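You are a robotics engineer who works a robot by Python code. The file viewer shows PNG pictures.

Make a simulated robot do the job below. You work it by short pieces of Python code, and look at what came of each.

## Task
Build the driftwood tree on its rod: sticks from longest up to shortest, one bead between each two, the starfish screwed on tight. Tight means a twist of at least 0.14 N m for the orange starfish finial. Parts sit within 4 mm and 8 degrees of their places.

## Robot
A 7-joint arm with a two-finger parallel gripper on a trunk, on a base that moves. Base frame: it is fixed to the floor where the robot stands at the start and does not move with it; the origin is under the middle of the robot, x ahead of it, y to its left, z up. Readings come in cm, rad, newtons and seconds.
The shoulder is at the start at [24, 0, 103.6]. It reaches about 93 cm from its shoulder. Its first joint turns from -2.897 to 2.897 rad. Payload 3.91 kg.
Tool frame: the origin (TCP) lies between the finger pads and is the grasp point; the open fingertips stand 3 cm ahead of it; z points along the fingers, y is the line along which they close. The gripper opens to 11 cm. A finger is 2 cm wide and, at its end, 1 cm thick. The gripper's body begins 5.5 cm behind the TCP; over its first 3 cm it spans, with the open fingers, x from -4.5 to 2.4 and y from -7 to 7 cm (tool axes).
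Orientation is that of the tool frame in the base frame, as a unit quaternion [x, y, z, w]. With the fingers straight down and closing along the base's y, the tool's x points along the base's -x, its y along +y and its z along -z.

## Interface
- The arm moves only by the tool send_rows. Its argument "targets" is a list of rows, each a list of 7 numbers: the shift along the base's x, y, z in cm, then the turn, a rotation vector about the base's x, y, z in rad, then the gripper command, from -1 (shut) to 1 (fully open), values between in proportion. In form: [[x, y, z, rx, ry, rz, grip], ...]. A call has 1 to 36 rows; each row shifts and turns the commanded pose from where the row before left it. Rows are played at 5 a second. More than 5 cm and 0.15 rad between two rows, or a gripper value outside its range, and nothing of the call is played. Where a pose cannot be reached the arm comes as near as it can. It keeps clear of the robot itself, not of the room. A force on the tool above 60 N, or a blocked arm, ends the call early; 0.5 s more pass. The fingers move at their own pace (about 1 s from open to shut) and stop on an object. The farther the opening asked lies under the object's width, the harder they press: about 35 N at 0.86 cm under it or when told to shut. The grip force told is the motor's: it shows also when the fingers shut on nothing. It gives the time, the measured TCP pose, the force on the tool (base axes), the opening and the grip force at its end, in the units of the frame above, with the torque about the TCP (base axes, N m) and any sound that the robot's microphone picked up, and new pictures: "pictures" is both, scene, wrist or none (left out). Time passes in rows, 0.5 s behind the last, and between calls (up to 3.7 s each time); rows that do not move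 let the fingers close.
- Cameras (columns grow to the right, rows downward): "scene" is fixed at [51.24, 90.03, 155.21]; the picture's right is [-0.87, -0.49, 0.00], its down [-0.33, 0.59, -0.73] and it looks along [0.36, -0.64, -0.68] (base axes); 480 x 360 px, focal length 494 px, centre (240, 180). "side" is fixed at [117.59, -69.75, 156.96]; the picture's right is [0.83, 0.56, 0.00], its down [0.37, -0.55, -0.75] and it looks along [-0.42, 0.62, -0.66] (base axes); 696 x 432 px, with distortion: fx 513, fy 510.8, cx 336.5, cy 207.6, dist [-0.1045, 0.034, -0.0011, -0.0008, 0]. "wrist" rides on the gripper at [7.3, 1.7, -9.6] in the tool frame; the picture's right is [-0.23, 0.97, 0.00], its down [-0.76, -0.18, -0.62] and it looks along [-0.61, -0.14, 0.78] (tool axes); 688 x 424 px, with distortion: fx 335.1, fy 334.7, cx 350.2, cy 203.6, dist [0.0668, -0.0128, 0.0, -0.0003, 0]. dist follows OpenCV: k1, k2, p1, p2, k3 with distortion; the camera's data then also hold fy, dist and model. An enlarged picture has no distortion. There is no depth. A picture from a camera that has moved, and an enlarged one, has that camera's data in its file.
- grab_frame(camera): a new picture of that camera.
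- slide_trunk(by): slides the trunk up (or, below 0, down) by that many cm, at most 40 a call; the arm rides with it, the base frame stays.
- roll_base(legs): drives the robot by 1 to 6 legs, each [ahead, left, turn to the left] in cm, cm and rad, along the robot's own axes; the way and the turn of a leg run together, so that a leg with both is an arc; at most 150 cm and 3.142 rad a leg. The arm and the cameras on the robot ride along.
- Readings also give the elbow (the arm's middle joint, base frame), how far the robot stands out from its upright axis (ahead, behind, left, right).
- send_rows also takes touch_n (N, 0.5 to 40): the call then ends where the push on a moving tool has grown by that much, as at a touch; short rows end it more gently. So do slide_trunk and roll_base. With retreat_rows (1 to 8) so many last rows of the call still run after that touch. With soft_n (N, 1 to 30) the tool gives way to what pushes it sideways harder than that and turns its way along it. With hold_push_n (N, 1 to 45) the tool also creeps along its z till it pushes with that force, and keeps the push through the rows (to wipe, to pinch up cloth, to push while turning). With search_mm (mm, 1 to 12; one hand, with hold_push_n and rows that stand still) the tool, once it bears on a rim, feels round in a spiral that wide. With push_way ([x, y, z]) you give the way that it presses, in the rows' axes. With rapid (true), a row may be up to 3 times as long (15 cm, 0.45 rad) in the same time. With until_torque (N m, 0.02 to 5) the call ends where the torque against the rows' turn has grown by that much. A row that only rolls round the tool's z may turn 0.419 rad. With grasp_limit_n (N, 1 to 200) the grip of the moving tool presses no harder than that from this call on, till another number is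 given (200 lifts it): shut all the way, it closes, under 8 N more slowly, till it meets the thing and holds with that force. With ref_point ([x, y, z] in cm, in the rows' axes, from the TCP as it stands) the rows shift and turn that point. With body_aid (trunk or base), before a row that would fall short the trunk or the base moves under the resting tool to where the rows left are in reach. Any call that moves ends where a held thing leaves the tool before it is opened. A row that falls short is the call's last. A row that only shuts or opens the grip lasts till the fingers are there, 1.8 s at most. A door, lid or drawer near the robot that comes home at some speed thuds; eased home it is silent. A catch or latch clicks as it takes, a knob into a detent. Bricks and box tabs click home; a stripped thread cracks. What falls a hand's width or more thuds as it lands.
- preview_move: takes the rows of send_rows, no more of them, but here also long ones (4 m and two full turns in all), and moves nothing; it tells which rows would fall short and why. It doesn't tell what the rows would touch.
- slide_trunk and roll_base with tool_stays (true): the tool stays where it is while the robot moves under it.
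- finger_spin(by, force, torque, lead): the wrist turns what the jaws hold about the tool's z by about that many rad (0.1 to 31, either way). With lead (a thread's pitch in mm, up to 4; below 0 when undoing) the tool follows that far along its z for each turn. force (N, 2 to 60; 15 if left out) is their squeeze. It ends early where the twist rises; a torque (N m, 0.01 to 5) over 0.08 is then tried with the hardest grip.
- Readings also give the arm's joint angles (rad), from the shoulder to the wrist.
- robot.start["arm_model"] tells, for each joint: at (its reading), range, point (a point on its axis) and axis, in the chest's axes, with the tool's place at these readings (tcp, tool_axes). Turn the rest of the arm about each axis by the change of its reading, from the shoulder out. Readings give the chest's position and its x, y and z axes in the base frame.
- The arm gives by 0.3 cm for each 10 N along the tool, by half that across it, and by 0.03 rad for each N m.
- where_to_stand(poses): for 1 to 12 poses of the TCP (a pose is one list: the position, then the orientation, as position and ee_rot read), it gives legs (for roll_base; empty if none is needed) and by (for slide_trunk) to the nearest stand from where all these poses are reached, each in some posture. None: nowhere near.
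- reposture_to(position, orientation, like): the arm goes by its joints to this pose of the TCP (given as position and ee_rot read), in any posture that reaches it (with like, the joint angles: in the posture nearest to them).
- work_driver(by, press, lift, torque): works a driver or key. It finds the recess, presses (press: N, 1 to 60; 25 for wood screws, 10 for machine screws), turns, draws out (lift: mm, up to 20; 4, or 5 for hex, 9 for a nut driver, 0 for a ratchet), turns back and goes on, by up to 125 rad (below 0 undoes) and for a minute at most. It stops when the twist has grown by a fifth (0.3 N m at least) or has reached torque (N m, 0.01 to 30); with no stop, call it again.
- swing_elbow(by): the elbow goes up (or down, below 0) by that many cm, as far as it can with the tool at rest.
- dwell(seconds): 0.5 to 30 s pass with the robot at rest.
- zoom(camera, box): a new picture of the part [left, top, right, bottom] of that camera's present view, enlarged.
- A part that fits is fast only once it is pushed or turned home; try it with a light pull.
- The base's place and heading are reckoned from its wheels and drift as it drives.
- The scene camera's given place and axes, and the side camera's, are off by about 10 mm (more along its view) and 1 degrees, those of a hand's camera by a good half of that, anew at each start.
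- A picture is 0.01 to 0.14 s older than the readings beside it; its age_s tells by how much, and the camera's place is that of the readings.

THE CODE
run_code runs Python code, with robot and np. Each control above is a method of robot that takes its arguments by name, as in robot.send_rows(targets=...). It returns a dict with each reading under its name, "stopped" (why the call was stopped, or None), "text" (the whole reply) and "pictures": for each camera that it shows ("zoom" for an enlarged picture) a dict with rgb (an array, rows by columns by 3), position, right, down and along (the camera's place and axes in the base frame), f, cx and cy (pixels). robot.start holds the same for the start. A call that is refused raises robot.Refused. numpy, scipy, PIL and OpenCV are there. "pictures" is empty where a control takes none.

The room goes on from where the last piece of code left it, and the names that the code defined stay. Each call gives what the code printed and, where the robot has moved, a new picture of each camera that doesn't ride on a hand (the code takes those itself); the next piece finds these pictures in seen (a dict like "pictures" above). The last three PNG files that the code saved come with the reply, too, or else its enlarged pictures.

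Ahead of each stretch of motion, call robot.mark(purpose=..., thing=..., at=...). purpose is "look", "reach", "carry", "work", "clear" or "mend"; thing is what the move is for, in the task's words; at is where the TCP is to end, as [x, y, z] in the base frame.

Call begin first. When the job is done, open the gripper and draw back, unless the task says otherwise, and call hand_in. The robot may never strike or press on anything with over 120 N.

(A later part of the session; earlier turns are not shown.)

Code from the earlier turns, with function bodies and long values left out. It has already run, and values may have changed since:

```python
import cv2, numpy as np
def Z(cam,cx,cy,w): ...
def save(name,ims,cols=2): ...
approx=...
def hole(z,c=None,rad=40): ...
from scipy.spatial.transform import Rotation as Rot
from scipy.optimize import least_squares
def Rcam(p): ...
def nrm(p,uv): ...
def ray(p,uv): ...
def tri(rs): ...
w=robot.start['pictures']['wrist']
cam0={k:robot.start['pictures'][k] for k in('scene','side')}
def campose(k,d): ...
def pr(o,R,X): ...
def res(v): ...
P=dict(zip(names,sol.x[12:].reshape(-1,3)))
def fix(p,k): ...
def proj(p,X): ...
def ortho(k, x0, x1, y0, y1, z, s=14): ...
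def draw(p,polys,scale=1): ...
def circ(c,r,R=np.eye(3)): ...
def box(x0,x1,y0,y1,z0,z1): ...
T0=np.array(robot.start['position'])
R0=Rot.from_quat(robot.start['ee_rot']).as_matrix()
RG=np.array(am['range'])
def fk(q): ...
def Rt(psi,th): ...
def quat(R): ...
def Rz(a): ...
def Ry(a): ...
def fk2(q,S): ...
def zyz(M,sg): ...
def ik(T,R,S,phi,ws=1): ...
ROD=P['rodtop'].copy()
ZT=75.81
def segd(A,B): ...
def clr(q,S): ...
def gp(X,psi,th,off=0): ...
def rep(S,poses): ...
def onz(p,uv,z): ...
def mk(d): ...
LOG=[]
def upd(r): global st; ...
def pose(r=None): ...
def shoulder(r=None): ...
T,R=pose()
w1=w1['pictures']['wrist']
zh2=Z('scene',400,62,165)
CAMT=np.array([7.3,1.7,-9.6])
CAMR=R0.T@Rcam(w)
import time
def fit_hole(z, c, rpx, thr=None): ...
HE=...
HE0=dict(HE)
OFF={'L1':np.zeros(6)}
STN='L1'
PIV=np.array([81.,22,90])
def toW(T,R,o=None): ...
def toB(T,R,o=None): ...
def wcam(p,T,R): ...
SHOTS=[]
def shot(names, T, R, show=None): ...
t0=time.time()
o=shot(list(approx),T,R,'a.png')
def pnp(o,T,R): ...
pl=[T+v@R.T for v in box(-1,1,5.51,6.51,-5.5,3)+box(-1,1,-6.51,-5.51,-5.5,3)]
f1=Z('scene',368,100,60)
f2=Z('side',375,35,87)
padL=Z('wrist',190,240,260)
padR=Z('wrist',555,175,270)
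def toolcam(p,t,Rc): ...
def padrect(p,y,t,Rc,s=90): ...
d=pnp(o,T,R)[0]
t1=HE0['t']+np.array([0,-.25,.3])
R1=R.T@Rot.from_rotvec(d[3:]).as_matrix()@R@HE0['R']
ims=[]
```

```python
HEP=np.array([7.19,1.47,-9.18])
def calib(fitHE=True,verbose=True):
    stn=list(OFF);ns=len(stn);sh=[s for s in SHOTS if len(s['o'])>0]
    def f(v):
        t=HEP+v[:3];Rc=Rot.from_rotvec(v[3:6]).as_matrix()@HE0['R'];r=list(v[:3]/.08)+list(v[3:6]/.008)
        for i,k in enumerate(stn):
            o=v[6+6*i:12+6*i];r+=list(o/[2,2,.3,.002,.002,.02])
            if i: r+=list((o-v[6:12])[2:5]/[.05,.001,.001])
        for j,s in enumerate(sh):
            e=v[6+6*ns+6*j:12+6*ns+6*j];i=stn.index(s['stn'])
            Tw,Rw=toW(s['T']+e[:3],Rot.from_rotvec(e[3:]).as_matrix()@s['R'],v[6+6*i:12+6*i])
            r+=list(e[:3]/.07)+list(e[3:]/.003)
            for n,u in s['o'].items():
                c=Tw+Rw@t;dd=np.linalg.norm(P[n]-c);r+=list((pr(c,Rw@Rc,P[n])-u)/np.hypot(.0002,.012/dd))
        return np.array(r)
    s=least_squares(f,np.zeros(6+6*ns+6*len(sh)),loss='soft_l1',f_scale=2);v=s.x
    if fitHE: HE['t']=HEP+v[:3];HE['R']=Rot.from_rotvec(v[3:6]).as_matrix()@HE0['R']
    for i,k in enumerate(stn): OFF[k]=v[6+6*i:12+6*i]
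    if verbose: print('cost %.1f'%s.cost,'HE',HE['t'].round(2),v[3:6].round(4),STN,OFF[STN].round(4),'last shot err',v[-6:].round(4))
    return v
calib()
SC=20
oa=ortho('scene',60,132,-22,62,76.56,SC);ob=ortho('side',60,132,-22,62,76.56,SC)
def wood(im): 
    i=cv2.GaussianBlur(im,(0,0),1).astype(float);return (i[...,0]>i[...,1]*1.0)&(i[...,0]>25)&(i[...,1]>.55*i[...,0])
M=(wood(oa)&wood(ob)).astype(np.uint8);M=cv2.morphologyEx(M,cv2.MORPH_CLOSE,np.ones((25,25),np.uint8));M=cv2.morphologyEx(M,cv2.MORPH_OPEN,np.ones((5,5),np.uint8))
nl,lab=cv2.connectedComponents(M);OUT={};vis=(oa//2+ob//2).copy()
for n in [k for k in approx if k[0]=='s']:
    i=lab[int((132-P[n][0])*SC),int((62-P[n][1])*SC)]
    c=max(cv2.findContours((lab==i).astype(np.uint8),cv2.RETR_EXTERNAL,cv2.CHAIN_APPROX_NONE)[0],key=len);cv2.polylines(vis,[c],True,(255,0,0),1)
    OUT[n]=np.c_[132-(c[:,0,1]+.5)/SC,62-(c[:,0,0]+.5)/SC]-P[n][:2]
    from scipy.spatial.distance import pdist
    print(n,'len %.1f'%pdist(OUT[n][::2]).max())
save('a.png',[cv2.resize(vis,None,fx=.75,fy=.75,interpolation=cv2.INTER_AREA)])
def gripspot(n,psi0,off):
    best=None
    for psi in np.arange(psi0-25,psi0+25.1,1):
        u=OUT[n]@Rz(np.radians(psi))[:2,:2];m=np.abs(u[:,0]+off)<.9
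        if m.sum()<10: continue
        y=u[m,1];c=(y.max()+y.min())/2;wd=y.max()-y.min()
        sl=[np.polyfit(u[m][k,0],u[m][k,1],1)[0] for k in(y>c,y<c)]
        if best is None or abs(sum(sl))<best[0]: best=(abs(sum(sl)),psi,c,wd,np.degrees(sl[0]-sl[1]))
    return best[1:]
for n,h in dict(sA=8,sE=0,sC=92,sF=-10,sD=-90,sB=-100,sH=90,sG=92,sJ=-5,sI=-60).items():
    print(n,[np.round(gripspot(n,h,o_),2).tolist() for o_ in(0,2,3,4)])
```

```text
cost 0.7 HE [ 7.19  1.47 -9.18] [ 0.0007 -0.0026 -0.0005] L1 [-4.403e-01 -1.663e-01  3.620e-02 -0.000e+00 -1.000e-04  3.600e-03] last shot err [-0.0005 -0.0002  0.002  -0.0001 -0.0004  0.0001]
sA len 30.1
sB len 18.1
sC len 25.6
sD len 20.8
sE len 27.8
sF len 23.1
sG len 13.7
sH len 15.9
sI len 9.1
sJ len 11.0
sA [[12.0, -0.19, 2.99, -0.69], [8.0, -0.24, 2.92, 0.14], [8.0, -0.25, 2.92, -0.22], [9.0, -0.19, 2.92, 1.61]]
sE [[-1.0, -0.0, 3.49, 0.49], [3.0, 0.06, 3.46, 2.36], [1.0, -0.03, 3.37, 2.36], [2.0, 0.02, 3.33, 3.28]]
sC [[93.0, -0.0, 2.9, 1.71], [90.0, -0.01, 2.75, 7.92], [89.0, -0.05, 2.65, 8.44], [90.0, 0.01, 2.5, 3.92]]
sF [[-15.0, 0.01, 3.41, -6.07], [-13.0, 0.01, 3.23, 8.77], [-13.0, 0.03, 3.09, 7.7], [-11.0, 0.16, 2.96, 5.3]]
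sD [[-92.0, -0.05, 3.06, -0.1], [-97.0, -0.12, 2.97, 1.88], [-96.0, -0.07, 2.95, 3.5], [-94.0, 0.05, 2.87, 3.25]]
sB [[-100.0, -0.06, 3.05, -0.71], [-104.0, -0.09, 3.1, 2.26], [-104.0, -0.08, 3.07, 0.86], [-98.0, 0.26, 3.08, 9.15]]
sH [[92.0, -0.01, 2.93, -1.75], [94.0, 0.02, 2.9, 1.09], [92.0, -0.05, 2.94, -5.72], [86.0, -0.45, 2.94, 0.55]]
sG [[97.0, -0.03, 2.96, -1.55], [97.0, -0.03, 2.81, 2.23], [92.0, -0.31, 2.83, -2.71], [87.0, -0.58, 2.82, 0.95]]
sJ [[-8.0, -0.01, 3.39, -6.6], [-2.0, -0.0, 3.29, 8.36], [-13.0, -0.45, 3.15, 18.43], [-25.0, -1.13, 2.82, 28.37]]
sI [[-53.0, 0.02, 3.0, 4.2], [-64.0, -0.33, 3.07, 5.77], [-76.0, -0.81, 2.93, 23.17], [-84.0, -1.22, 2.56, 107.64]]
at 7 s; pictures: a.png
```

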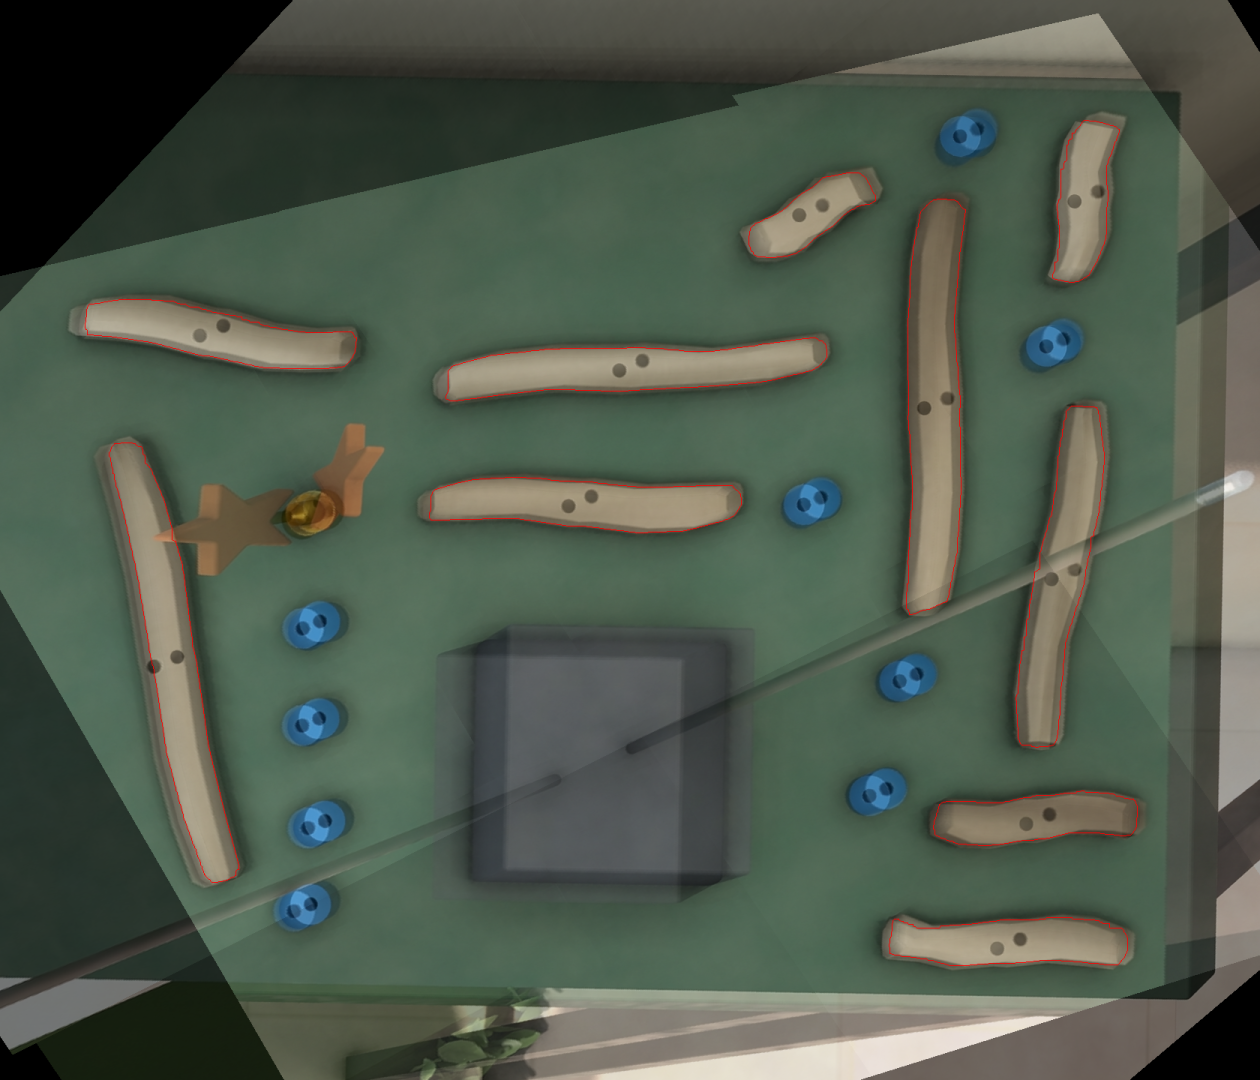

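```python
def hv(psi): return np.array([np.cos(np.radians(psi)),np.sin(np.radians(psi)),0.])
def G(op): return float(np.clip(op/11*2-1,-1,1))
def W_(T,psi,th,op=None,r=0,v=1.): return dict(T=np.array(T,float),psi=psi,th=th,op=op,r=r,v=v)
KA=4.5/np.degrees(.14)
def plan(wps,acc=.28):
    X=[np.r_[p['T'],p['psi']*KA,p['th']*KA] for p in wps];pts=[X[0]];seg=[1]
    def line(a,b,i):
        for t in np.linspace(0,1,max(2,int(np.linalg.norm(b-a)/.05)+1))[1:]: pts.append(a+t*(b-a));seg.append(i)
    cur=X[0]
    for i in range(1,len(X)):
        r=wps[i]['r'] if i<len(X)-1 else 0
        if r>0:
            d0=X[i]-X[i-1];d1=X[i+1]-X[i];l0=np.linalg.norm(d0);l1=np.linalg.norm(d1)
            a_=X[i]-d0/l0*min(r,np.linalg.norm(X[i]-cur));b_=X[i]+d1/l1*min(r,l1*(.6 if i<len(X)-2 else .9))
            line(cur,a_,i)
            for t in np.linspace(0,1,int(r/.03)+3)[1:]: pts.append((1-t)**2*a_+2*t*(1-t)*X[i]+t*t*b_);seg.append(i if t<.5 else i+1)
            cur=b_
        else: line(cur,X[i],i);cur=X[i]
    pts=np.array(pts);seg=np.array(seg);k=np.r_[True,np.linalg.norm(np.diff(pts,axis=0),axis=1)>1e-7];pts=pts[k];seg=seg[k]
    D=np.diff(pts,axis=0);ds=np.maximum(np.linalg.norm(D[:,:3],axis=1),np.linalg.norm(D[:,3:],axis=1))
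    U=D/ds[:,None];kap=np.r_[0,np.linalg.norm(np.diff(U,axis=0),axis=1)/(.5*(ds[1:]+ds[:-1])),0]
    A=acc*4.5;v=np.minimum(4.5*np.array([wps[i]['v'] for i in seg]),np.sqrt(A/np.maximum(kap,1e-6)));v[0]=v[-1]=0
    for i in range(len(ds)): v[i+1]=min(v[i+1],np.sqrt(v[i]**2+2*A*ds[i]))
    for i in range(len(ds))[::-1]: v[i]=min(v[i],np.sqrt(v[i+1]**2+2*A*.6*ds[i]))
    t=np.r_[0,np.cumsum(ds/np.maximum(.5*(v[1:]+v[:-1]),.05))];n=int(np.ceil(t[-1]));out=[];op=wps[0]['op']
    for tt in np.linspace(0,t[-1],n+1)[1:]:
        x=np.array([np.interp(tt,t,pts[:,j]) for j in range(5)]);i=seg[min(np.searchsorted(t,tt),len(seg)-1)]
        for p in wps[:i+1]:
            if p['op'] is not None: op=p['op']
        out.append(W_(x[:3],x[3]/KA,x[4]/KA,op))
    return out
def boxpts(x0,x1,y0,y1,z0,z1,s=.5):
    g=[np.linspace(a,b,max(2,int((b-a)/s)+1)) for a,b in((x0,x1),(y0,y1),(z0,z1))]
    Q=np.stack(np.meshgrid(*g),-1).reshape(-1,3)
    return Q[np.any(np.isclose(Q,[x0,y0,z0])|np.isclose(Q,[x1,y1,z1]),axis=1)]
BODY=np.vstack([boxpts(-2.4,2.4,-7,7,-10.5,-5.5),boxpts(-4.5,-2.4,-2,2,-10.5,-5.5),np.array([7.2,1.5,-9.2])+boxpts(-1.5,1.5,-1.5,1.5,-2.9,.1)@HE['R'].T,boxpts(3.5,7.5,.5,2.5,-13.5,-10.5)]+[circ([0,0,z],4.3 if z>-16 else 6) for z in np.arange(-26,-10,1.)])
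def fingers(op):
    h=op/2;f=np.vstack([boxpts(-1,1,h,h+1,.5,3,.3),boxpts(-1,1,h,h+1.6,-5.5,.5)]);return np.vstack([f,f*[1,-1,1]])
ON=[n for n in approx]+['star'];STACK=[];ZB=79.06
def stickpts(n): return OUT[n][::10]
def obst(Q,skip=()):
    d={}
    d['table']=np.min(np.where((Q[:,0]>64)&(Q[:,1]>-19),Q[:,2]-ZT,99))
    d['wall']=np.min(127-Q[:,0])
    if 'rod' not in skip: d['rod']=np.min(np.hypot(np.maximum(np.linalg.norm(Q[:,:2]-ROD[:2],axis=1)-.4,0),np.maximum(Q[:,2]-ROD[2],0)))
    d['base']=np.min(np.linalg.norm(np.maximum(np.abs(Q-[ROD[0],ROD[1],ZB-5])-[8.2,8.2,5],0),axis=1))
    from scipy.spatial.distance import cdist
    def prism(xy,top):
        m=Q[:,2]<top+6
        if not m.any(): return 9
        dd=cdist(Q[m,:2],xy).min(1);ins=np.zeros(m.sum(),bool);c=xy.astype('f4')
        for i in np.where(dd<1.8)[0]: ins[i]=cv2.pointPolygonTest(c,tuple(map(float,Q[m][i,:2])),False)>0
        return np.min(np.hypot(np.where(ins,0,dd),np.maximum(Q[m,2]-top,0)))
    for n in ON:
        if n in skip: continue
        if np.min(np.linalg.norm(Q[:,:2]-P[n][:2],axis=1))>22: continue
        if n=='star': d[n]=prism(circ(P[n],1)[::3,:2]*[3.2,1.5]-P[n][:2]*[2.2,.5],P[n][2])
        elif n[0]=='b': d[n]=prism(circ(P[n],1.35)[::2,:2],P[n][2])
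        else: d[n]=prism(P[n][:2]+stickpts(n),P[n][2])
    for n,xy,top in STACK:
        if n not in skip: d['on_'+n]=prism(xy,top)
    return d
def track(q,S,T,R,k0=0):
    for _ in range(6):
        Tc,Rc,E,Wr,ax=fk2(q,S);org=[S,S,S,E,Wr,Wr,Wr]
        J=np.array([np.r_[np.cross(ax[i],Tc-org[i])/100,ax[i]] for i in range(7)]).T
        e=np.r_[(T-Tc)/100,Rot.from_matrix(R@Rc.T).as_rotvec()]
        q=q+J.T@np.linalg.solve(J@J.T+1e-6*np.eye(6),e)
    return q
def swivel(q,S):
    T,R,E,Wr,_=fk2(q,S);e=(Wr-S)/np.linalg.norm(Wr-S);up=np.array([0,0,1.])-e[2]*e;up/=np.linalg.norm(up)
    return np.degrees(np.arctan2((E-S)@np.cross(e,up),(E-S)@up))
def check(tr,held=None,skip=(),q=None,S=None,hskip=(),quiet=False):
    q=np.array(st['joint angles']) if q is None else q;S=toW(shoulder(),np.eye(3))[0] if S is None else S
    best={};jm=np.full(7,9.);dm=[];sw=[]
    def put(k,v,i):
        if k not in best or v<best[k][0]: best[k]=(v,i)
    for i,p in enumerate(tr):
        for f in((.5,1) if i else (1,)):
            pp=tr[i-1] if i else p
            T=pp['T']+f*(p['T']-pp['T']);R=Rt(pp['psi']+f*(p['psi']-pp['psi']),pp['th']+f*(p['th']-pp['th']))
            op=p['op'] if p['op']>0 else 2.7
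            for k,v in obst(T+np.vstack([BODY,fingers(op)])@R.T,skip).items(): put(k,v,i)
            if held is not None:
                for k,v in obst(T+held@R.T,tuple(skip)+tuple(hskip)).items(): put('held-'+k,v,i)
        q=track(q,S,T,R);put('arm-rod',clr(q,S)-6.4,i);jm=np.minimum(jm,np.minimum(q-RG[:,0],RG[:,1]-q));dm.append(np.linalg.norm(T-20.5*R[:,2]-S));sw.append(swivel(q,S))
    if not quiet: print(len(tr),'rows;',{k:(round(float(v),2),i) for k,(v,i) in sorted(best.items(),key=lambda x:x[1][0]) if v<5 or k=='arm-rod'},'\n  joint margin',jm.round(2),'d %.0f-%.0f'%(min(dm),max(dm)),'swivel %.0f-%.0f end %.0f'%(min(sw),max(sw),sw[-1]),'q',q.round(2))
    return q,best,jm
CMD=[T.copy(),R.copy()]
Tw,Rw=toW(T,R);CUR=W_(Tw,np.degrees(np.arctan2(-Rw[1,0],-Rw[0,0])),0,11)
def torows(tr):
    T,R=CMD;rows=[];ps=[]
    for p in tr:
        T2,R2=toB(p['T'],Rt(p['psi'],p['th']));rows.append([*(T2-T),*Rot.from_matrix(R2@R.T).as_rotvec(),G(p['op'])]);T,R=T2,R2;ps.append((T,R))
    return [[float(x) for x in r] for r in rows],ps
def run(tr,say=True,**kw):
    global CUR
    for k in range(0,len(tr),36):
        part=tr[k:k+36];rows,ps=torows(part)
        r=upd(robot.send_rows(targets=rows,**kw));Tm,Rm=pose(r)
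        if r['stopped']:
            CMD[:]=[Tm,Rm];CUR=dict(part[-1]);CUR['T']=toW(Tm,Rm)[0];print('STOPPED',r['stopped']);break
        CMD[:]=ps[-1];CUR=dict(part[-1])
    LOG[-1]['cmd']=list(CMD)
    if say: print('t',r['clock'],'W',toW(Tm,Rm)[0].round(2),'meas-cmd',(Tm-CMD[0]).round(2),Rot.from_matrix(Rm@CMD[1].T).as_rotvec().round(4),'F',r['contact_force'],'M',r['ft_torque'],'open',r['opening'],r['gripper_force'],'swivel %.0f'%swivel(np.array(r['joint angles']),shoulder()),r['joint angles'],{k:v for k,v in r.items() if 'sound' in k or 'heard' in k})
    return r
def here(op=None): return W_(CUR['T'],CUR['psi'],CUR['th'],CUR['op'] if op is None else op)
def mark(purpose,thing,Tw): robot.mark(purpose=purpose,thing=thing,at=[round(float(x),1) for x in toB(np.array(Tw),np.eye(3))[0]])
def lowv(th): t=np.radians(th);return np.sin(t)+3*np.cos(t)
def stickgrasp(n,psi0,off=3,th=25,gap=.2):
    psi,c,wd,_=gripspot(n,psi0,off);t=np.radians(th);hc=-np.cos(t)+3*np.sin(t)+.44
    T=P[n]-(off+hc)*hv(psi)+c*hv(psi+90);T[2]=ZT+gap+lowv(th);return W_(T,psi,th,wd+2.6)
gA=stickgrasp('sA',8);print(gA)
pre=W_(gA['T']+[0,0,5]-1.0*hv(gA['psi']),gA['psi'],25,gA['op'])
tr=plan([here(),W_([74,45,100],6,18,gA['op'],r=14),pre]);check(tr)
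print(robot.preview_move(targets=torows(tr)[0])['text'])
```

```text
{'T': array([84.10419626, 49.80572468, 79.15154162]), 'psi': np.float64(8.0), 'th': 25, 'op': np.float64(5.521290802787636), 'r': 0, 'v': 1.0}
16 rows; {'sA': (3.92, 15), 'arm-rod': (18.43, 15)} 
  joint margin [0.85 0.5  0.75 0.06 1.   0.02 2.36] d 29-46 swivel 102-105 end 105 q [ 1.62  1.2  -1.81  2.35  0.89 -1.31  0.64]
every row is in reach
at 7 s; pictures: scene, side
```

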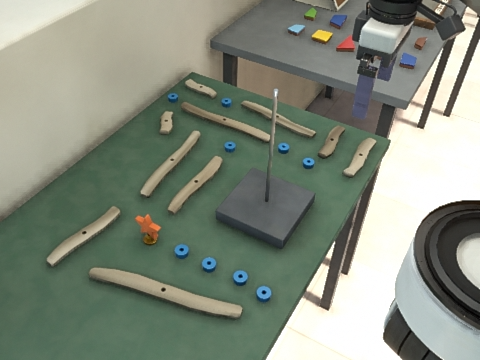

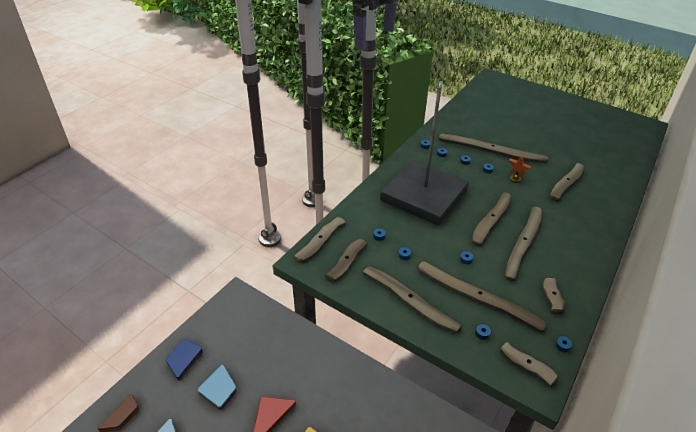

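```python
tr=plan([here(),W_([79,46,99],6,19,gA['op'],r=14),pre]);_,best,jm=check(tr)
if min(v for v,i in best.values())>3:
    mark('reach','longest stick',gA['T']);r=run(tr)
    w2=robot.grab_frame(camera='wrist')['pictures']['wrist'];print('cam-cmd',CMD[1].T@(w2['position']-CMD[0]))
    o=shot(ON[:-1],*CMD,'b.png');print(list(o));calib()
    pl=[circ(P[n],.46) for n in approx]+[circ(P['rodtop'],.3),circ(P['rodbot'],.4)]
    save('a.png',[draw(wcam(w2,*toW(*CMD)),pl,1.5)])
```

```text
16 rows; {'sA': (3.92, 15), 'arm-rod': (17.79, 10)} 
  joint margin [0.85 0.5  0.75 0.13 1.   0.02 2.35] d 32-46 swivel 101-104 end 104 q [ 1.62  1.23 -1.82  2.35  0.89 -1.29  0.65]
t 10.4 W [83.15 49.86 84.09] meas-cmd [ 0.04  0.2  -0.07] [ 0.0038  0.0019 -0.006 ] F [-0.9, 0.1, 0.7] M [-0.01, -0.04, 0.01] open 5.55 0.1 swivel 94 [1.578, 1.368, -1.874, 2.351, 0.925, -1.175, 0.756] {}
cam-cmd [ 7.24585891  2.01267447 -9.53850902]
['sA', 'sB', 'sC', 'sD', 'sI', 'b1', 'b2']
cost 5.2 HE [ 7.23  1.46 -9.17] [0.0008 0.0002 0.004 ] L1 [-3.41e-01 -1.82e-02 -9.10e-03  1.00e-04  1.00e-04  5.80e-03] last shot err [ 0.0324  0.0544 -0.0782  0.0009  0.0028 -0.0023]
at 10 s; pictures: scene, side, b.png, a.png
```

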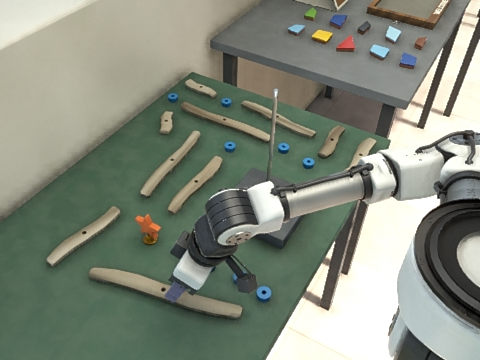

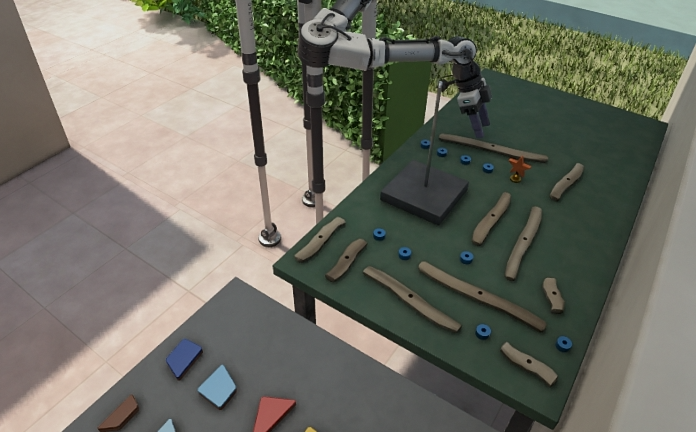

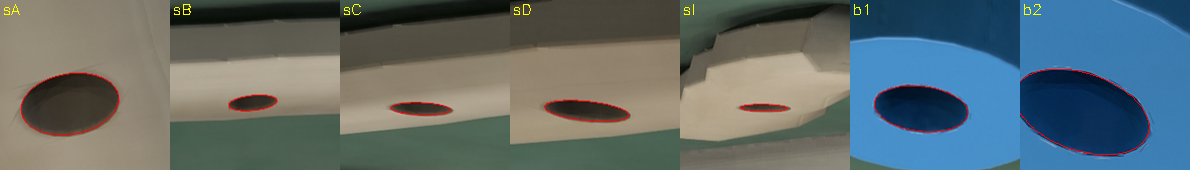

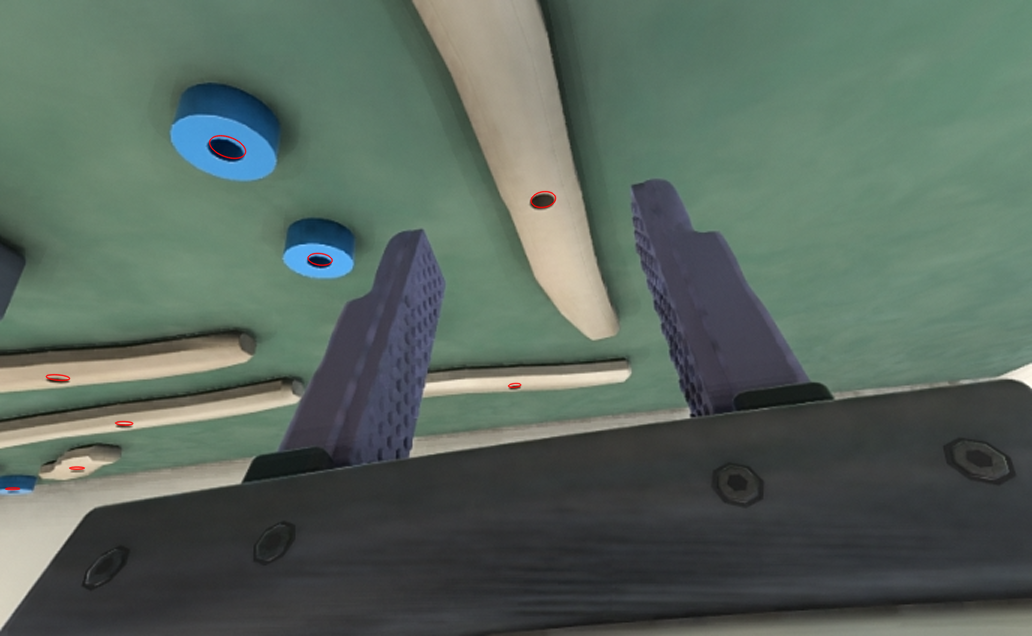

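```python
def resync():
    Tw,Rw=toW(*CMD);CUR['T']=Tw
def shut(n=1,**kw):
    CUR['op']=0;return run([here()]*n,**kw)
def heldpts(n,g):
    R=Rt(g['psi'],g['th'])
    xy=P[n][:2]+(stickpts(n) if n[0]=='s' else circ([0,0,0],1.35)[::4,:2])
    Q=np.vstack([np.c_[xy,np.full(len(xy),z)] for z in(ZT,P[n][2])])
    return (Q-g['T'])@R,R.T@(P[n]-g['T'])
def hover(n,hole,psi,th,gap=1.0):
    h=1.5 if n[0]=='s' else 1.3
    return W_(ROD+[0,0,gap+h]-Rt(psi,th)@hole,psi,th,0)
resync()
g=dict(gA);g['T']=gA['T']+[0,-.05,.06]
tr=plan([here(),dict(g,v=.5)]);check(tr,skip=('sA',))
mark('reach','longest stick',g['T'])
r=run(tr+[dict(g,op=0)])
held,HOLE=heldpts('sA',gA);PART='sA';print(HOLE)
w3=robot.grab_frame(camera='wrist')['pictures']['wrist'];print('cam-cmd',CMD[1].T@(w3['position']-CMD[0]))
o=shot(ON[:-1],*CMD);print(list(o))
save('a.png',[w3,Z('scene',170,285,60),Z('side',485,143,87)])
```

```text
5 rows; {'table': (0.26, 4), 'b2': (3.17, 4), 'arm-rod': (17.44, 4)} 
  joint margin [1.29 0.8  0.59 0.22 1.95 0.84 2.26] d 34-37 swivel 94-95 end 95 q [ 1.56  1.3  -1.97  2.26  0.82 -1.11  0.74]
t 12.6 W [84.09 49.82 79.27] meas-cmd [-0.02  0.07  0.06] [ 0.0012  0.     -0.0003] F [0.0, 0.1, 0.0] M [-0.03, -0.04, 0.0] open 2.77 35.3 swivel 95 [1.562, 1.307, -1.972, 2.267, 0.817, -1.11, 0.744] {}
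[-2.67329647  0.24910047  3.26232375]
cam-cmd [ 7.22692776  1.75252482 -9.50684898]
['sA', 'b1', 'b2']
at 13 s; pictures: scene, side, a.png
```

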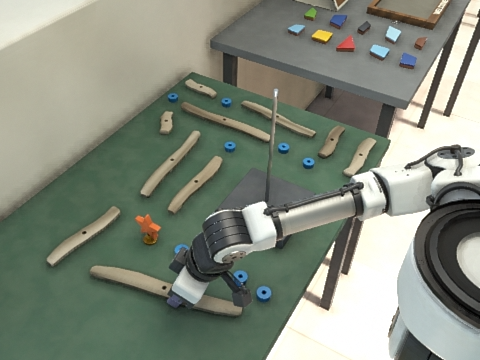

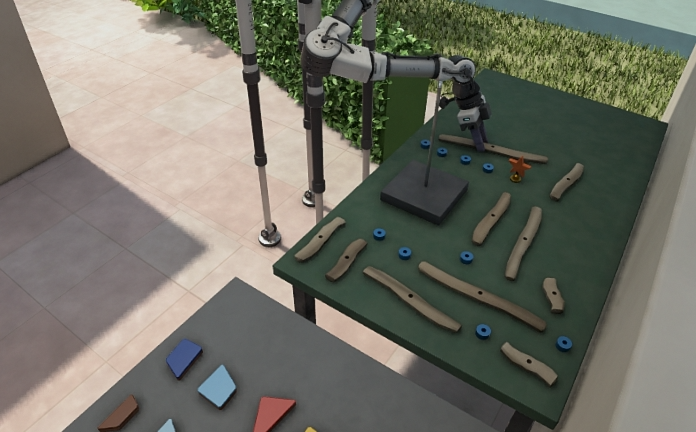

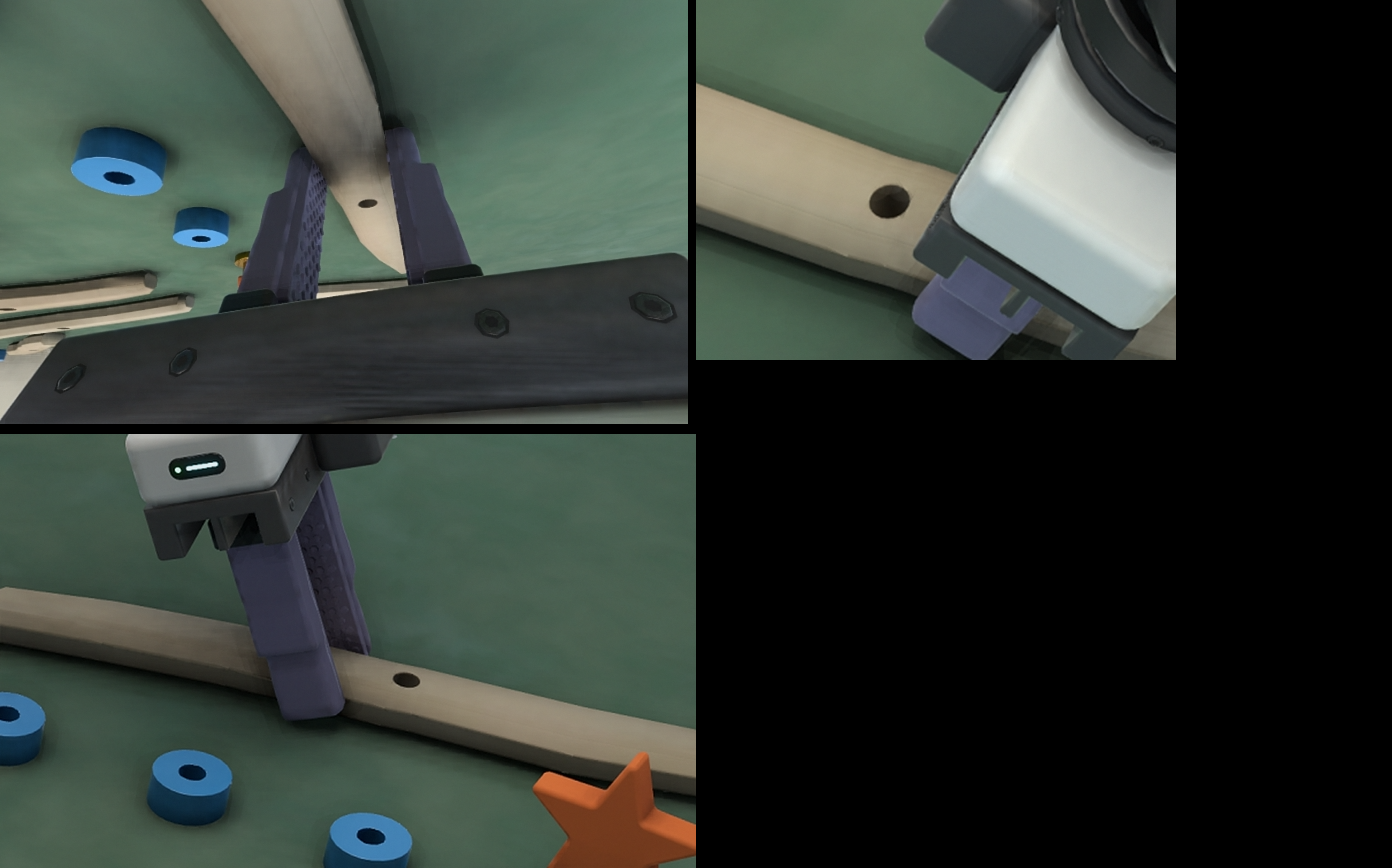

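```python
def fixed_hole(X,show=None):
    rs=[];tl=[];ok=[]
    for k,wd in(('scene',60),('side',87)):
        uv=proj(fix(cam0[k],k),X);z=fix(Z(k,*uv,wd),k);dep=(X-z['position'])@z['along'];rp=.46*z['f']/dep;c=proj(z,X)
        e=fit_hole(z,c,rp);good=e is not None and e['err']<1.0 and .85<e['ax'][1]/2/rp<1.3
        im=z['rgb'].copy()
        if e: cv2.ellipse(im,(tuple(e['c']-.5),tuple(e['ax']),e['ang']),(255,0,0) if good else (255,255,0),1)
        if good: rs.append(ray(z,e['c']))
        tl.append(im);ok.append(good)
    return rs,tl,ok
def wrist_hole(hole):
    pc=toolcam(w,HE['t'],HE['R']);uv=proj(pc,hole);z=toolcam(Z('wrist',*uv,115),HE['t'],HE['R'])
    dep=(hole-HE['t'])@HE['R'][:,2];rp=.46*z['f']/dep;e=fit_hole(z,proj(z,hole),rp);im=z['rgb'].copy()
    if e is None: return None,im,None
    cv2.ellipse(im,(tuple(e['c']-.5),tuple(e['ax']),e['ang']),(255,0,0),1)
    return ray(z,e['c']),im,e
SHOTS[-1]['o'].pop('sA');v=calib()
rs,tl,ok=fixed_hole(P['sA']);X,e=tri(rs);print(X.round(3),(X-P['sA']).round(3),e)
Tw,Rw=toW(CMD[0]+v[-6:-3],Rot.from_rotvec(v[-3:]).as_matrix()@CMD[1]);h1=Rw.T@(X-Tw)
rw,im,ew=wrist_hole(h1);print('hole in tool',h1.round(3),'miss of wrist ray',np.cross(np.cross(rw[1],h1-rw[0]),rw[1]).round(3),ew)
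HOLE=rw[0]+rw[1]*((h1-rw[0])@rw[1]);print(HOLE)
ON.remove('sA');resync()
hvr=hover('sA',HOLE,8,25)
tr=plan([here(),W_(CUR['T']+[0,0,9],8,25,r=7),W_(hvr['T']+[1,9,4.5],8,25,r=8),W_(hvr['T']+[0,0,3.5],8,25,r=3),dict(hvr,v=.4)]);_,best,jm=check(tr,held)
if min(v for k,(v,i) in best.items() if 'table' not in k)>.8:
    mark('carry','longest stick',hvr['T']);r=run(tr)
    Xh=ROD+[0,0,2.5];rs,tl,ok=fixed_hole(Xh);print(ok)
    if len(rs)==2: X,e=tri(rs);print('hole-target',(X-Xh).round(3),e)
    rw2,im,ew=wrist_hole(HOLE);print(ew)
    w3=robot.grab_frame(camera='wrist')['pictures']['wrist'];print('cam-cmd',CMD[1].T@(w3['position']-CMD[0]))
    save('a.png',tl+[im,w3])
```

```text
cost 5.7 HE [ 7.22  1.47 -9.17] [ 0.0011 -0.0004  0.0036] L1 [-3.728e-01 -4.610e-02 -2.400e-03  0.000e+00  2.000e-04  5.300e-03] last shot err [-0.0197 -0.0306  0.0278 -0.0006 -0.0007 -0.0005]
[87.938 50.159 77.322] [ 0.104 -0.423 -0.002] [np.float64(0.006805753767085002), np.float64(0.006805753767084778)]
hole in tool [-2.72  -0.074  3.391] miss of wrist ray [ 0.022 -0.031  0.013] {'c': array([348.58709717, 212.34152222]), 'ax': array([ 49.90597153, 115.3914032 ]), 'ang': 83.14515686035156, 'err': np.float64(0.25588018821696223)}
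[-2.74137415 -0.04348783  3.37782971]
18 rows; {'held-table': (0.64, 0), 'table': (0.84, 0), 'held-rod': (1.44, 17), 'rod': (2.75, 17), 'held-b4': (3.68, 0), 'held-b3': (4.5, 0), 'b2': (4.65, 0), 'arm-rod': (16.51, 5)} 
  joint margin [0.93 0.46 0.61 0.19 0.99 0.51 2.26] d 33-49 swivel 91-100 end 100 q [ 1.93  1.63 -1.21  1.86  1.81 -1.47 -0.17]
t 16.5 W [ 77.36  21.68 111.28] meas-cmd [ 0.09  0.09 -0.12] [ 0.0031  0.0003 -0.0004] F [0.4, -0.2, -0.7] M [-0.01, 0.06, 0.01] open 2.77 35.3 swivel 101 [1.93, 1.614, -1.19, 1.861, 1.801, -1.489, -0.155] {}
[np.True_, np.True_]
hole-target [-0.05  -0.011 -0.012] [np.float64(0.01811471327280058), np.float64(0.0181147132727678)]
{'c': array([344.3243866 , 209.79072571]), 'ax': array([ 50.40335846, 115.31506348]), 'ang': 82.85567474365234, 'err': np.float64(0.25164566591838494)}
cam-cmd [ 7.23496228  1.7824118  -9.50384041]
at 17 s; pictures: scene, side, a.png
```

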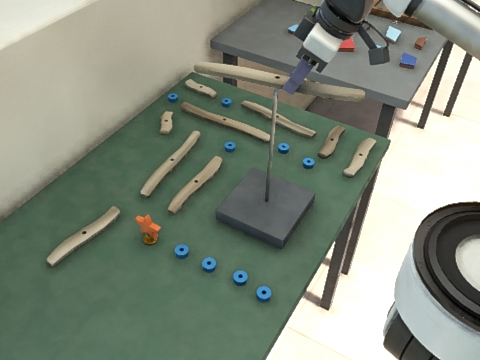

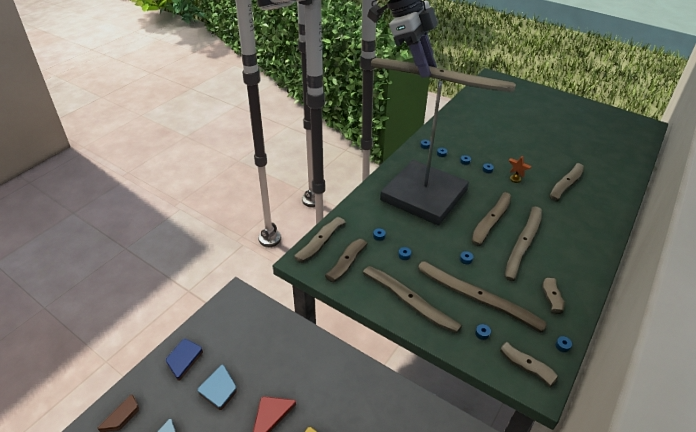

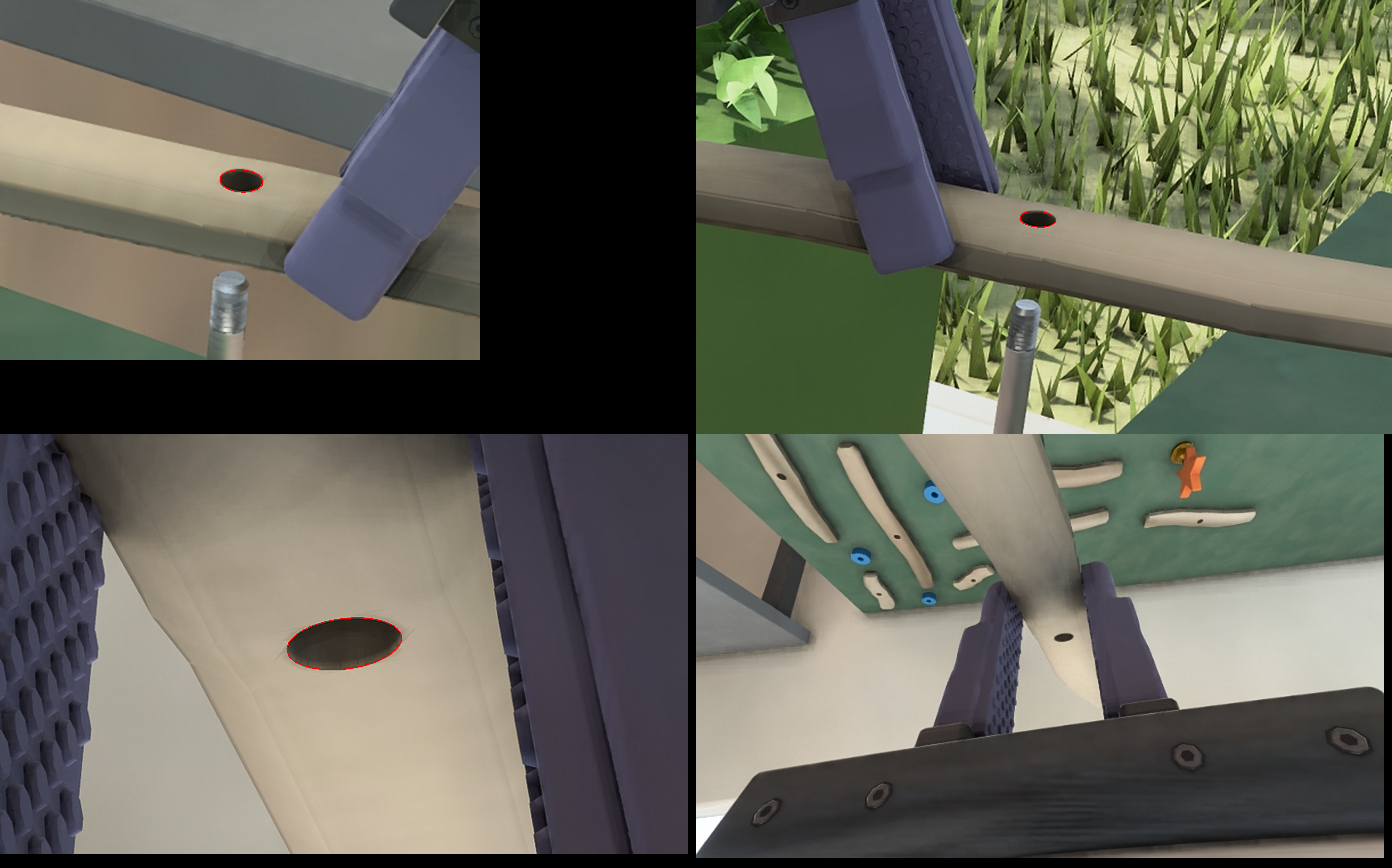

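```python
def down(dz,step,dxy=(0,0),**kw):
    n=int(np.ceil(abs(dz)/step));T0_=CUR['T'].copy();tr=[]
    for i in range(1,n+1):
        f=min(1,i/1.);tr.append(W_(T0_+[dxy[0]*f,dxy[1]*f,-dz*i/n],CUR['psi'],CUR['th'],CUR['op']))
    return run(tr,**kw)
zh_=X[2]
mark('carry','longest stick',CUR['T']+[0,0,ZB+1.5-zh_])
r=down(3.0,.5,(.05,.01),touch_n=5);print(r['text'])
if not r['stopped']:
    zh_-=3.0
    tr=plan([here(),W_(CUR['T']+[0,0,ZB+1.5+.8-zh_],8,25,v=.5)]);check(tr,held,skip=(),hskip=('rod',))
    r=run(tr)
    rs,tl,ok=fixed_hole(np.r_[ROD[:2],ZB+2.3])
    save('a.png',tl+[robot.grab_frame(camera='wrist')['pictures']['wrist']])
```

```text
t 18.1 W [ 77.42  21.66 108.3 ] meas-cmd [ 0.1   0.06 -0.1 ] [ 0.0031  0.0003 -0.0004] F [0.2, -0.1, -0.3] M [-0.01, 0.02, 0.0] open 2.77 34.7 swivel 101 [1.946, 1.58, -1.241, 1.892, 1.758, -1.449, -0.159] {}
clock: 18.1
position: [77.79, 21.72, 108.3]
ee_rot: [-0.065, 0.974, 0.016, 0.216]
contact_force: [0.2, -0.1, -0.3]
ft_torque: [-0.01, 0.02, 0.0]
opening: 2.77
gripper_force: 34.7
joint angles: [1.946, 1.58, -1.241, 1.892, 1.758, -1.449, -0.159]
elbow: [35.27, 25.03, 115.56]
joints allow a turn about the tool's z of: [3.142, -2.793]
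trunk travel left (down, up): [-65.9, 2.4]
robot x, y, heading: [20.98, 59.7, 0.001]
stands out: [58.9, 34.0, 34.0, 44.7]
chest position: [35.12, 59.99, 114.19]
chest axes: [[1.0, 0.0023, -0.0001], [-0.0023, 1.0, 0.0001], [0.0001, -0.0001, 1.0]]
14 rows; {'held-base': (0.87, 13), 'base': (1.07, 13), 'rod': (1.71, 4), 'held-sD': (2.96, 13), 'held-table': (4.12, 13), 'table': (4.32, 13), 'arm-rod': (6.12, 10)} 
  joint margin [0.85 0.59 0.9  0.62 1.11 0.56 2.74] d 46-48 swivel 101-102 end 102 q [ 2.01  1.26 -1.67  1.89  1.35 -1.16 -0.26]
t 21.4 W [77.33 21.67 83.37] meas-cmd [0.01 0.07 0.09] [ 0.0031  0.0003 -0.0004] F [-0.1, -0.5, -0.2] M [0.02, 0.0, -0.01] open 2.77 34.9 swivel 102 [2.016, 1.248, -1.665, 1.895, 1.346, -1.162, -0.26] {}
at 21 s; pictures: scene, side, a.png
```

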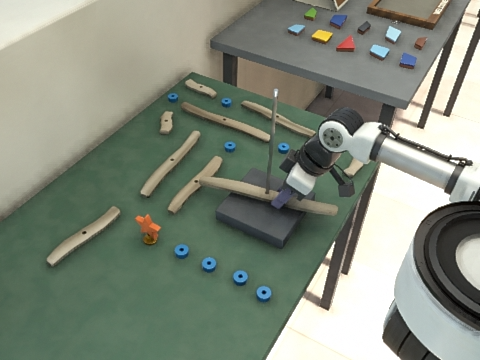

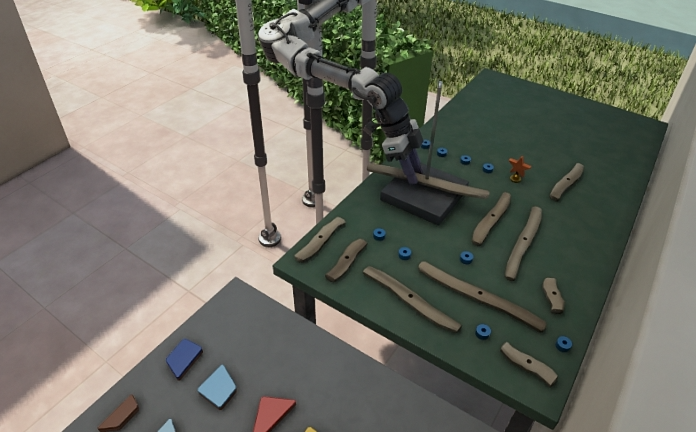

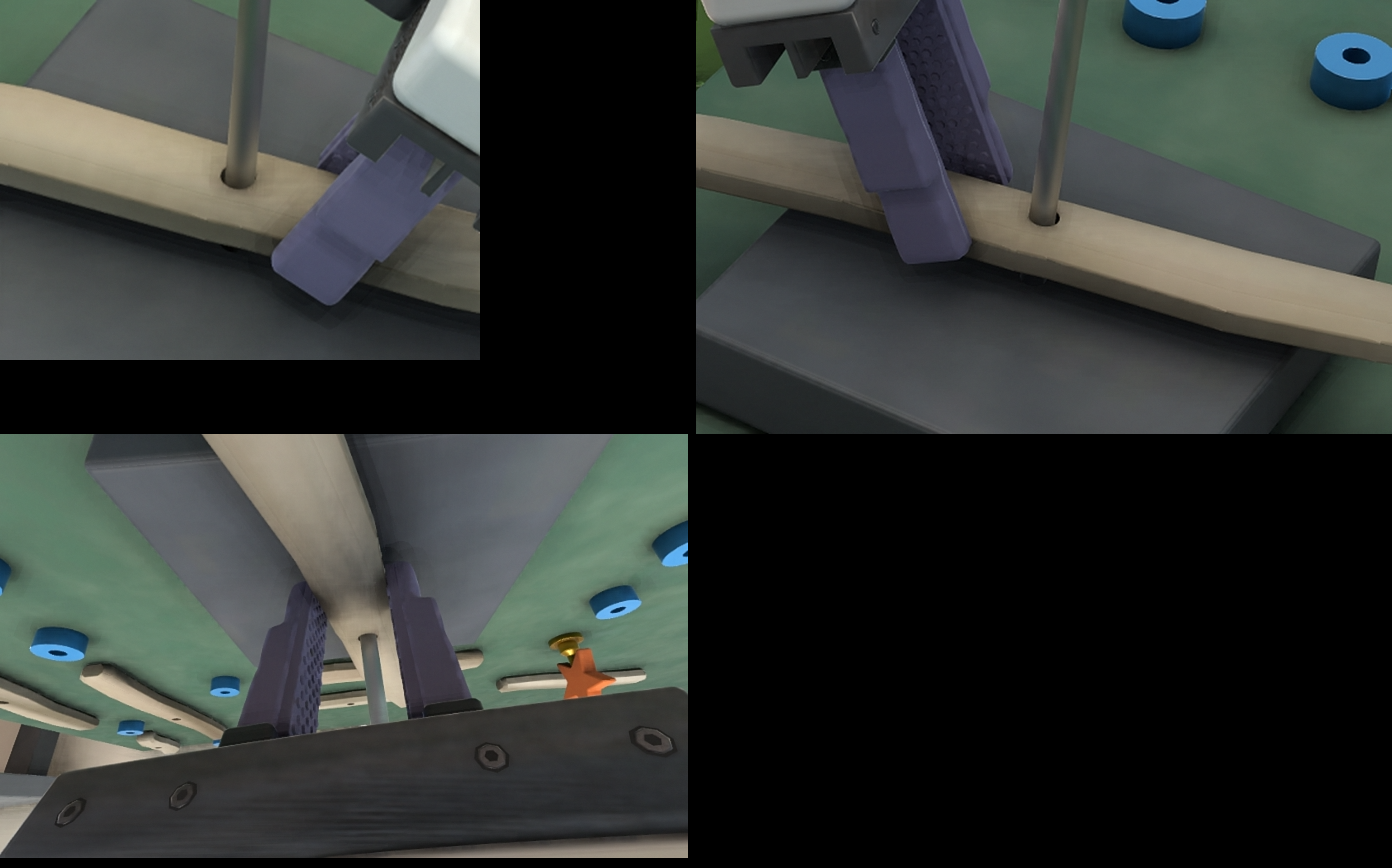

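```python
z0=CUR['T'][2]
r=down(1.5,.15,touch_n=2.5);print(r['text'].split('\n')[:5],'went',z0-CUR['T'][2])
def beadgrasp(n,psi,th=40,gap=.14):
    T=P[n]-1.25*hv(psi);T[2]=ZT+gap+lowv(th);return W_(T,psi,th,4.4)
def above(g,dz=3.5,back=1.): return W_(g['T']+[0,0,dz]-back*hv(g['psi']),g['psi'],g['th'],g['op'],v=.6)
def addstack(n,g,top):
    xy=(stickpts(n) if n[0]=='s' else circ([0,0,0],1.35)[::2,:2])@Rz(np.radians(CUR['psi']-g['psi']))[:2,:2].T+ROD[:2]
    STACK.append((n,xy,top))
addstack('sA',gA,ZB+1.5)
g=beadgrasp('b4',25);pre=above(g)
tr=plan([here(4.4),W_(CUR['T']+[0,0,6]-2.5*hv(8),8,27,r=4),W_(pre['T']+[0,-3,6],23,38,r=6),pre]);check(tr)
```

```text
STOPPED stopped in row 8: the force on the tool changed by as much as was asked; the commanded pose now lies on the row's line, as far along as the tool got
t 23.4 W [77.3  21.86 82.41] meas-cmd [0. 0. 0.] [0. 0. 0.] F [-0.7, -0.5, 0.5] M [0.0, -0.02, -0.02] open 2.77 35.5 swivel 102 [2.018, 1.244, -1.689, 1.888, 1.337, -1.14, -0.265] {}
['clock: 23.4', 'position: [77.67, 21.92, 82.41]', 'ee_rot: [-0.065, 0.974, 0.016, 0.216]', 'contact_force: [-0.7, -0.5, 0.5]', 'ft_torque: [0.0, -0.02, -0.02]'] went 0.8668985894147738
13 rows; {'on_sA': (0.19, 0), 'base': (0.76, 0), 'rod': (1.96, 0), 'b4': (2.59, 12), 'table': (3.64, 12), 'b3': (4.59, 12), 'arm-rod': (6.41, 0)} 
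  joint margin [0.39 0.88 0.57 0.15 1.43 0.83 2.49] d 32-48 swivel 102-108 end 108 q [ 2.47  1.12 -2.    2.41  1.28 -1.01 -0.51]
at 23 s; pictures: scene, side
```

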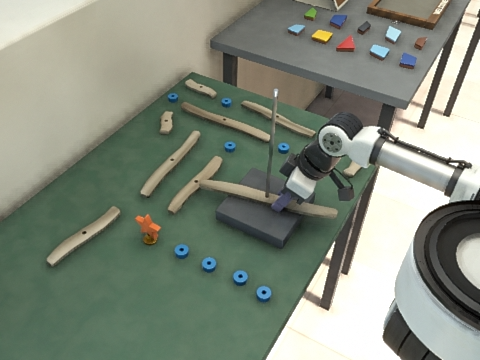

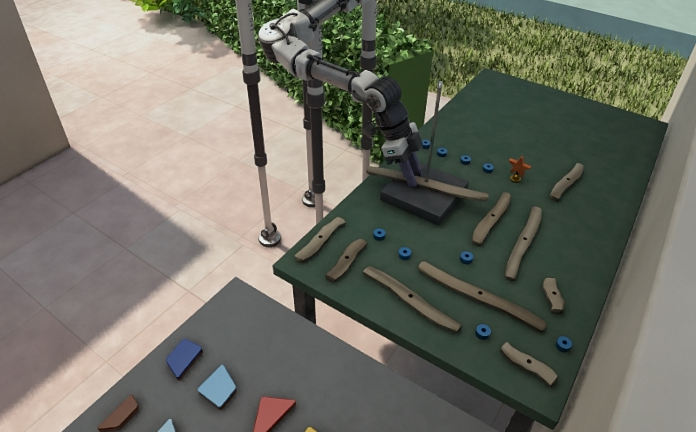

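```python
TN=np.array([7.232,1.765,-9.505]);RN=LOG[-3]['cmd'][1].T@Rcam(w3)
def campose_now():
    p=robot.grab_frame(camera='wrist')['pictures']['wrist'];R=Rcam(p)@RN.T;return p['position']-R@TN,R,p
prev=LOG[-2]['cmd'];Tc,Rc,p=campose_now();print(Tc-prev[0],Rot.from_matrix(Rc@prev[1].T).as_rotvec())
CMD[:]=[np.r_[prev[0][:2],Tc[2]],prev[1]];resync();print('hole z',(CUR['T']+Rt(8,25)@HOLE).round(2))
def run(tr,say=True,**kw):
    global CUR
    for k in range(0,len(tr),36):
        part=tr[k:k+36];rows,ps=torows(part)
        r=upd(robot.send_rows(targets=rows,**kw));Tm,Rm,_=campose_now()
        if r['stopped']:
            L=[CMD[0]]+[p[0] for p in ps];best=None
            for i in range(len(ps)):
                d=L[i+1]-L[i];f=np.clip((Tm-L[i])@d/max(d@d,1e-9),0,1);X=L[i]+f*d;e=np.linalg.norm(X-Tm)+10*np.linalg.norm(Rot.from_matrix(Rm@ps[i][1].T).as_rotvec())
                if best is None or e<best[0]: best=(e,X,i)
            CMD[:]=[best[1],ps[best[2]][1]];CUR=dict(part[best[2]]);resync();print('STOPPED',r['stopped'][:90]);break
        CMD[:]=ps[-1];CUR=dict(part[-1])
    LOG[-1]['cmd']=list(CMD);LOG[-1]['cam']=(Tm,Rm)
    extra=[l for l in r['text'].split('\n') if any(s in l for s in('sound','thud','click','crack','heard','short','microphone'))]
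    if say: print('t',r['clock'],'W',toW(Tm,Rm)[0].round(2),'cam-cmd',(Tm-CMD[0]).round(2),Rot.from_matrix(Rm@CMD[1].T).as_rotvec().round(3),'F',r['contact_force'],'M',r['ft_torque'],'open',r['opening'],r['gripper_force'],'swivel %.0f'%swivel(np.array(r['joint angles']),shoulder()),np.round(r['joint angles'],2),extra)
    return r
tr=plan([here(4.4),W_(CUR['T']+[0,0,6]-2.5*hv(8),8,27,r=4),W_(pre['T']+[0,-3,6],23,38,r=6),pre])
mark('clear','longest stick',CUR['T']);run([here(4.4)])
mark('reach','first bead',g['T']);r=run(tr)
Tc,Rc,p=campose_now();o=shot(ON[:-1],Tc,Rc,'b.png');print(list(o));calib()
save('a.png',[draw(wcam(p,*toW(Tc,Rc)),[circ(P[n],.46) for n in ON],1.5)])
```

```text
[-0.09867552  0.0930066  -0.869515  ] [-0.00056516  0.00157414  0.0007669 ]
hole z [81.2 22.1 80.5]
t 23.9 W [77.23 21.7  82.39] cam-cmd [-0.09  0.1  -0.01] [-0.001  0.002  0.001] F [-0.5, 0.0, -0.9] M [-0.02, 0.02, 0.0] open 4.43 0.0 swivel 102 [ 2.02  1.24 -1.69  1.89  1.34 -1.14 -0.26] []
t 27.8 W [69.67 38.34 86.03] cam-cmd [ 0.13 -2.34  3.64] [-0.019  0.026 -0.031] F [0.3, 0.6, 0.5] M [0.01, 0.03, -0.03] open 4.43 0.1 swivel 165 [ 2.75  0.24 -1.74  2.42  1.   -1.95 -0.78] ["out of reach, approached as far as the arm can: row 10 (row 10: the arm would meet the robot's body; short by 0.9 cm and 0.017 rad)"]
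['sB', 'b1', 'b2', 'b3', 'b4']
cost 8.5 HE [ 7.25  1.46 -9.17] [ 0.0008 -0.0017  0.0038] L1 [-3.082e-01 -6.600e-02 -6.200e-03 -3.000e-04 -5.000e-04  6.300e-03] last shot err [ 0.0362 -0.0568 -0.0077  0.0007 -0.0048  0.0009]
at 28 s; pictures: scene, side, b.png, a.png
```

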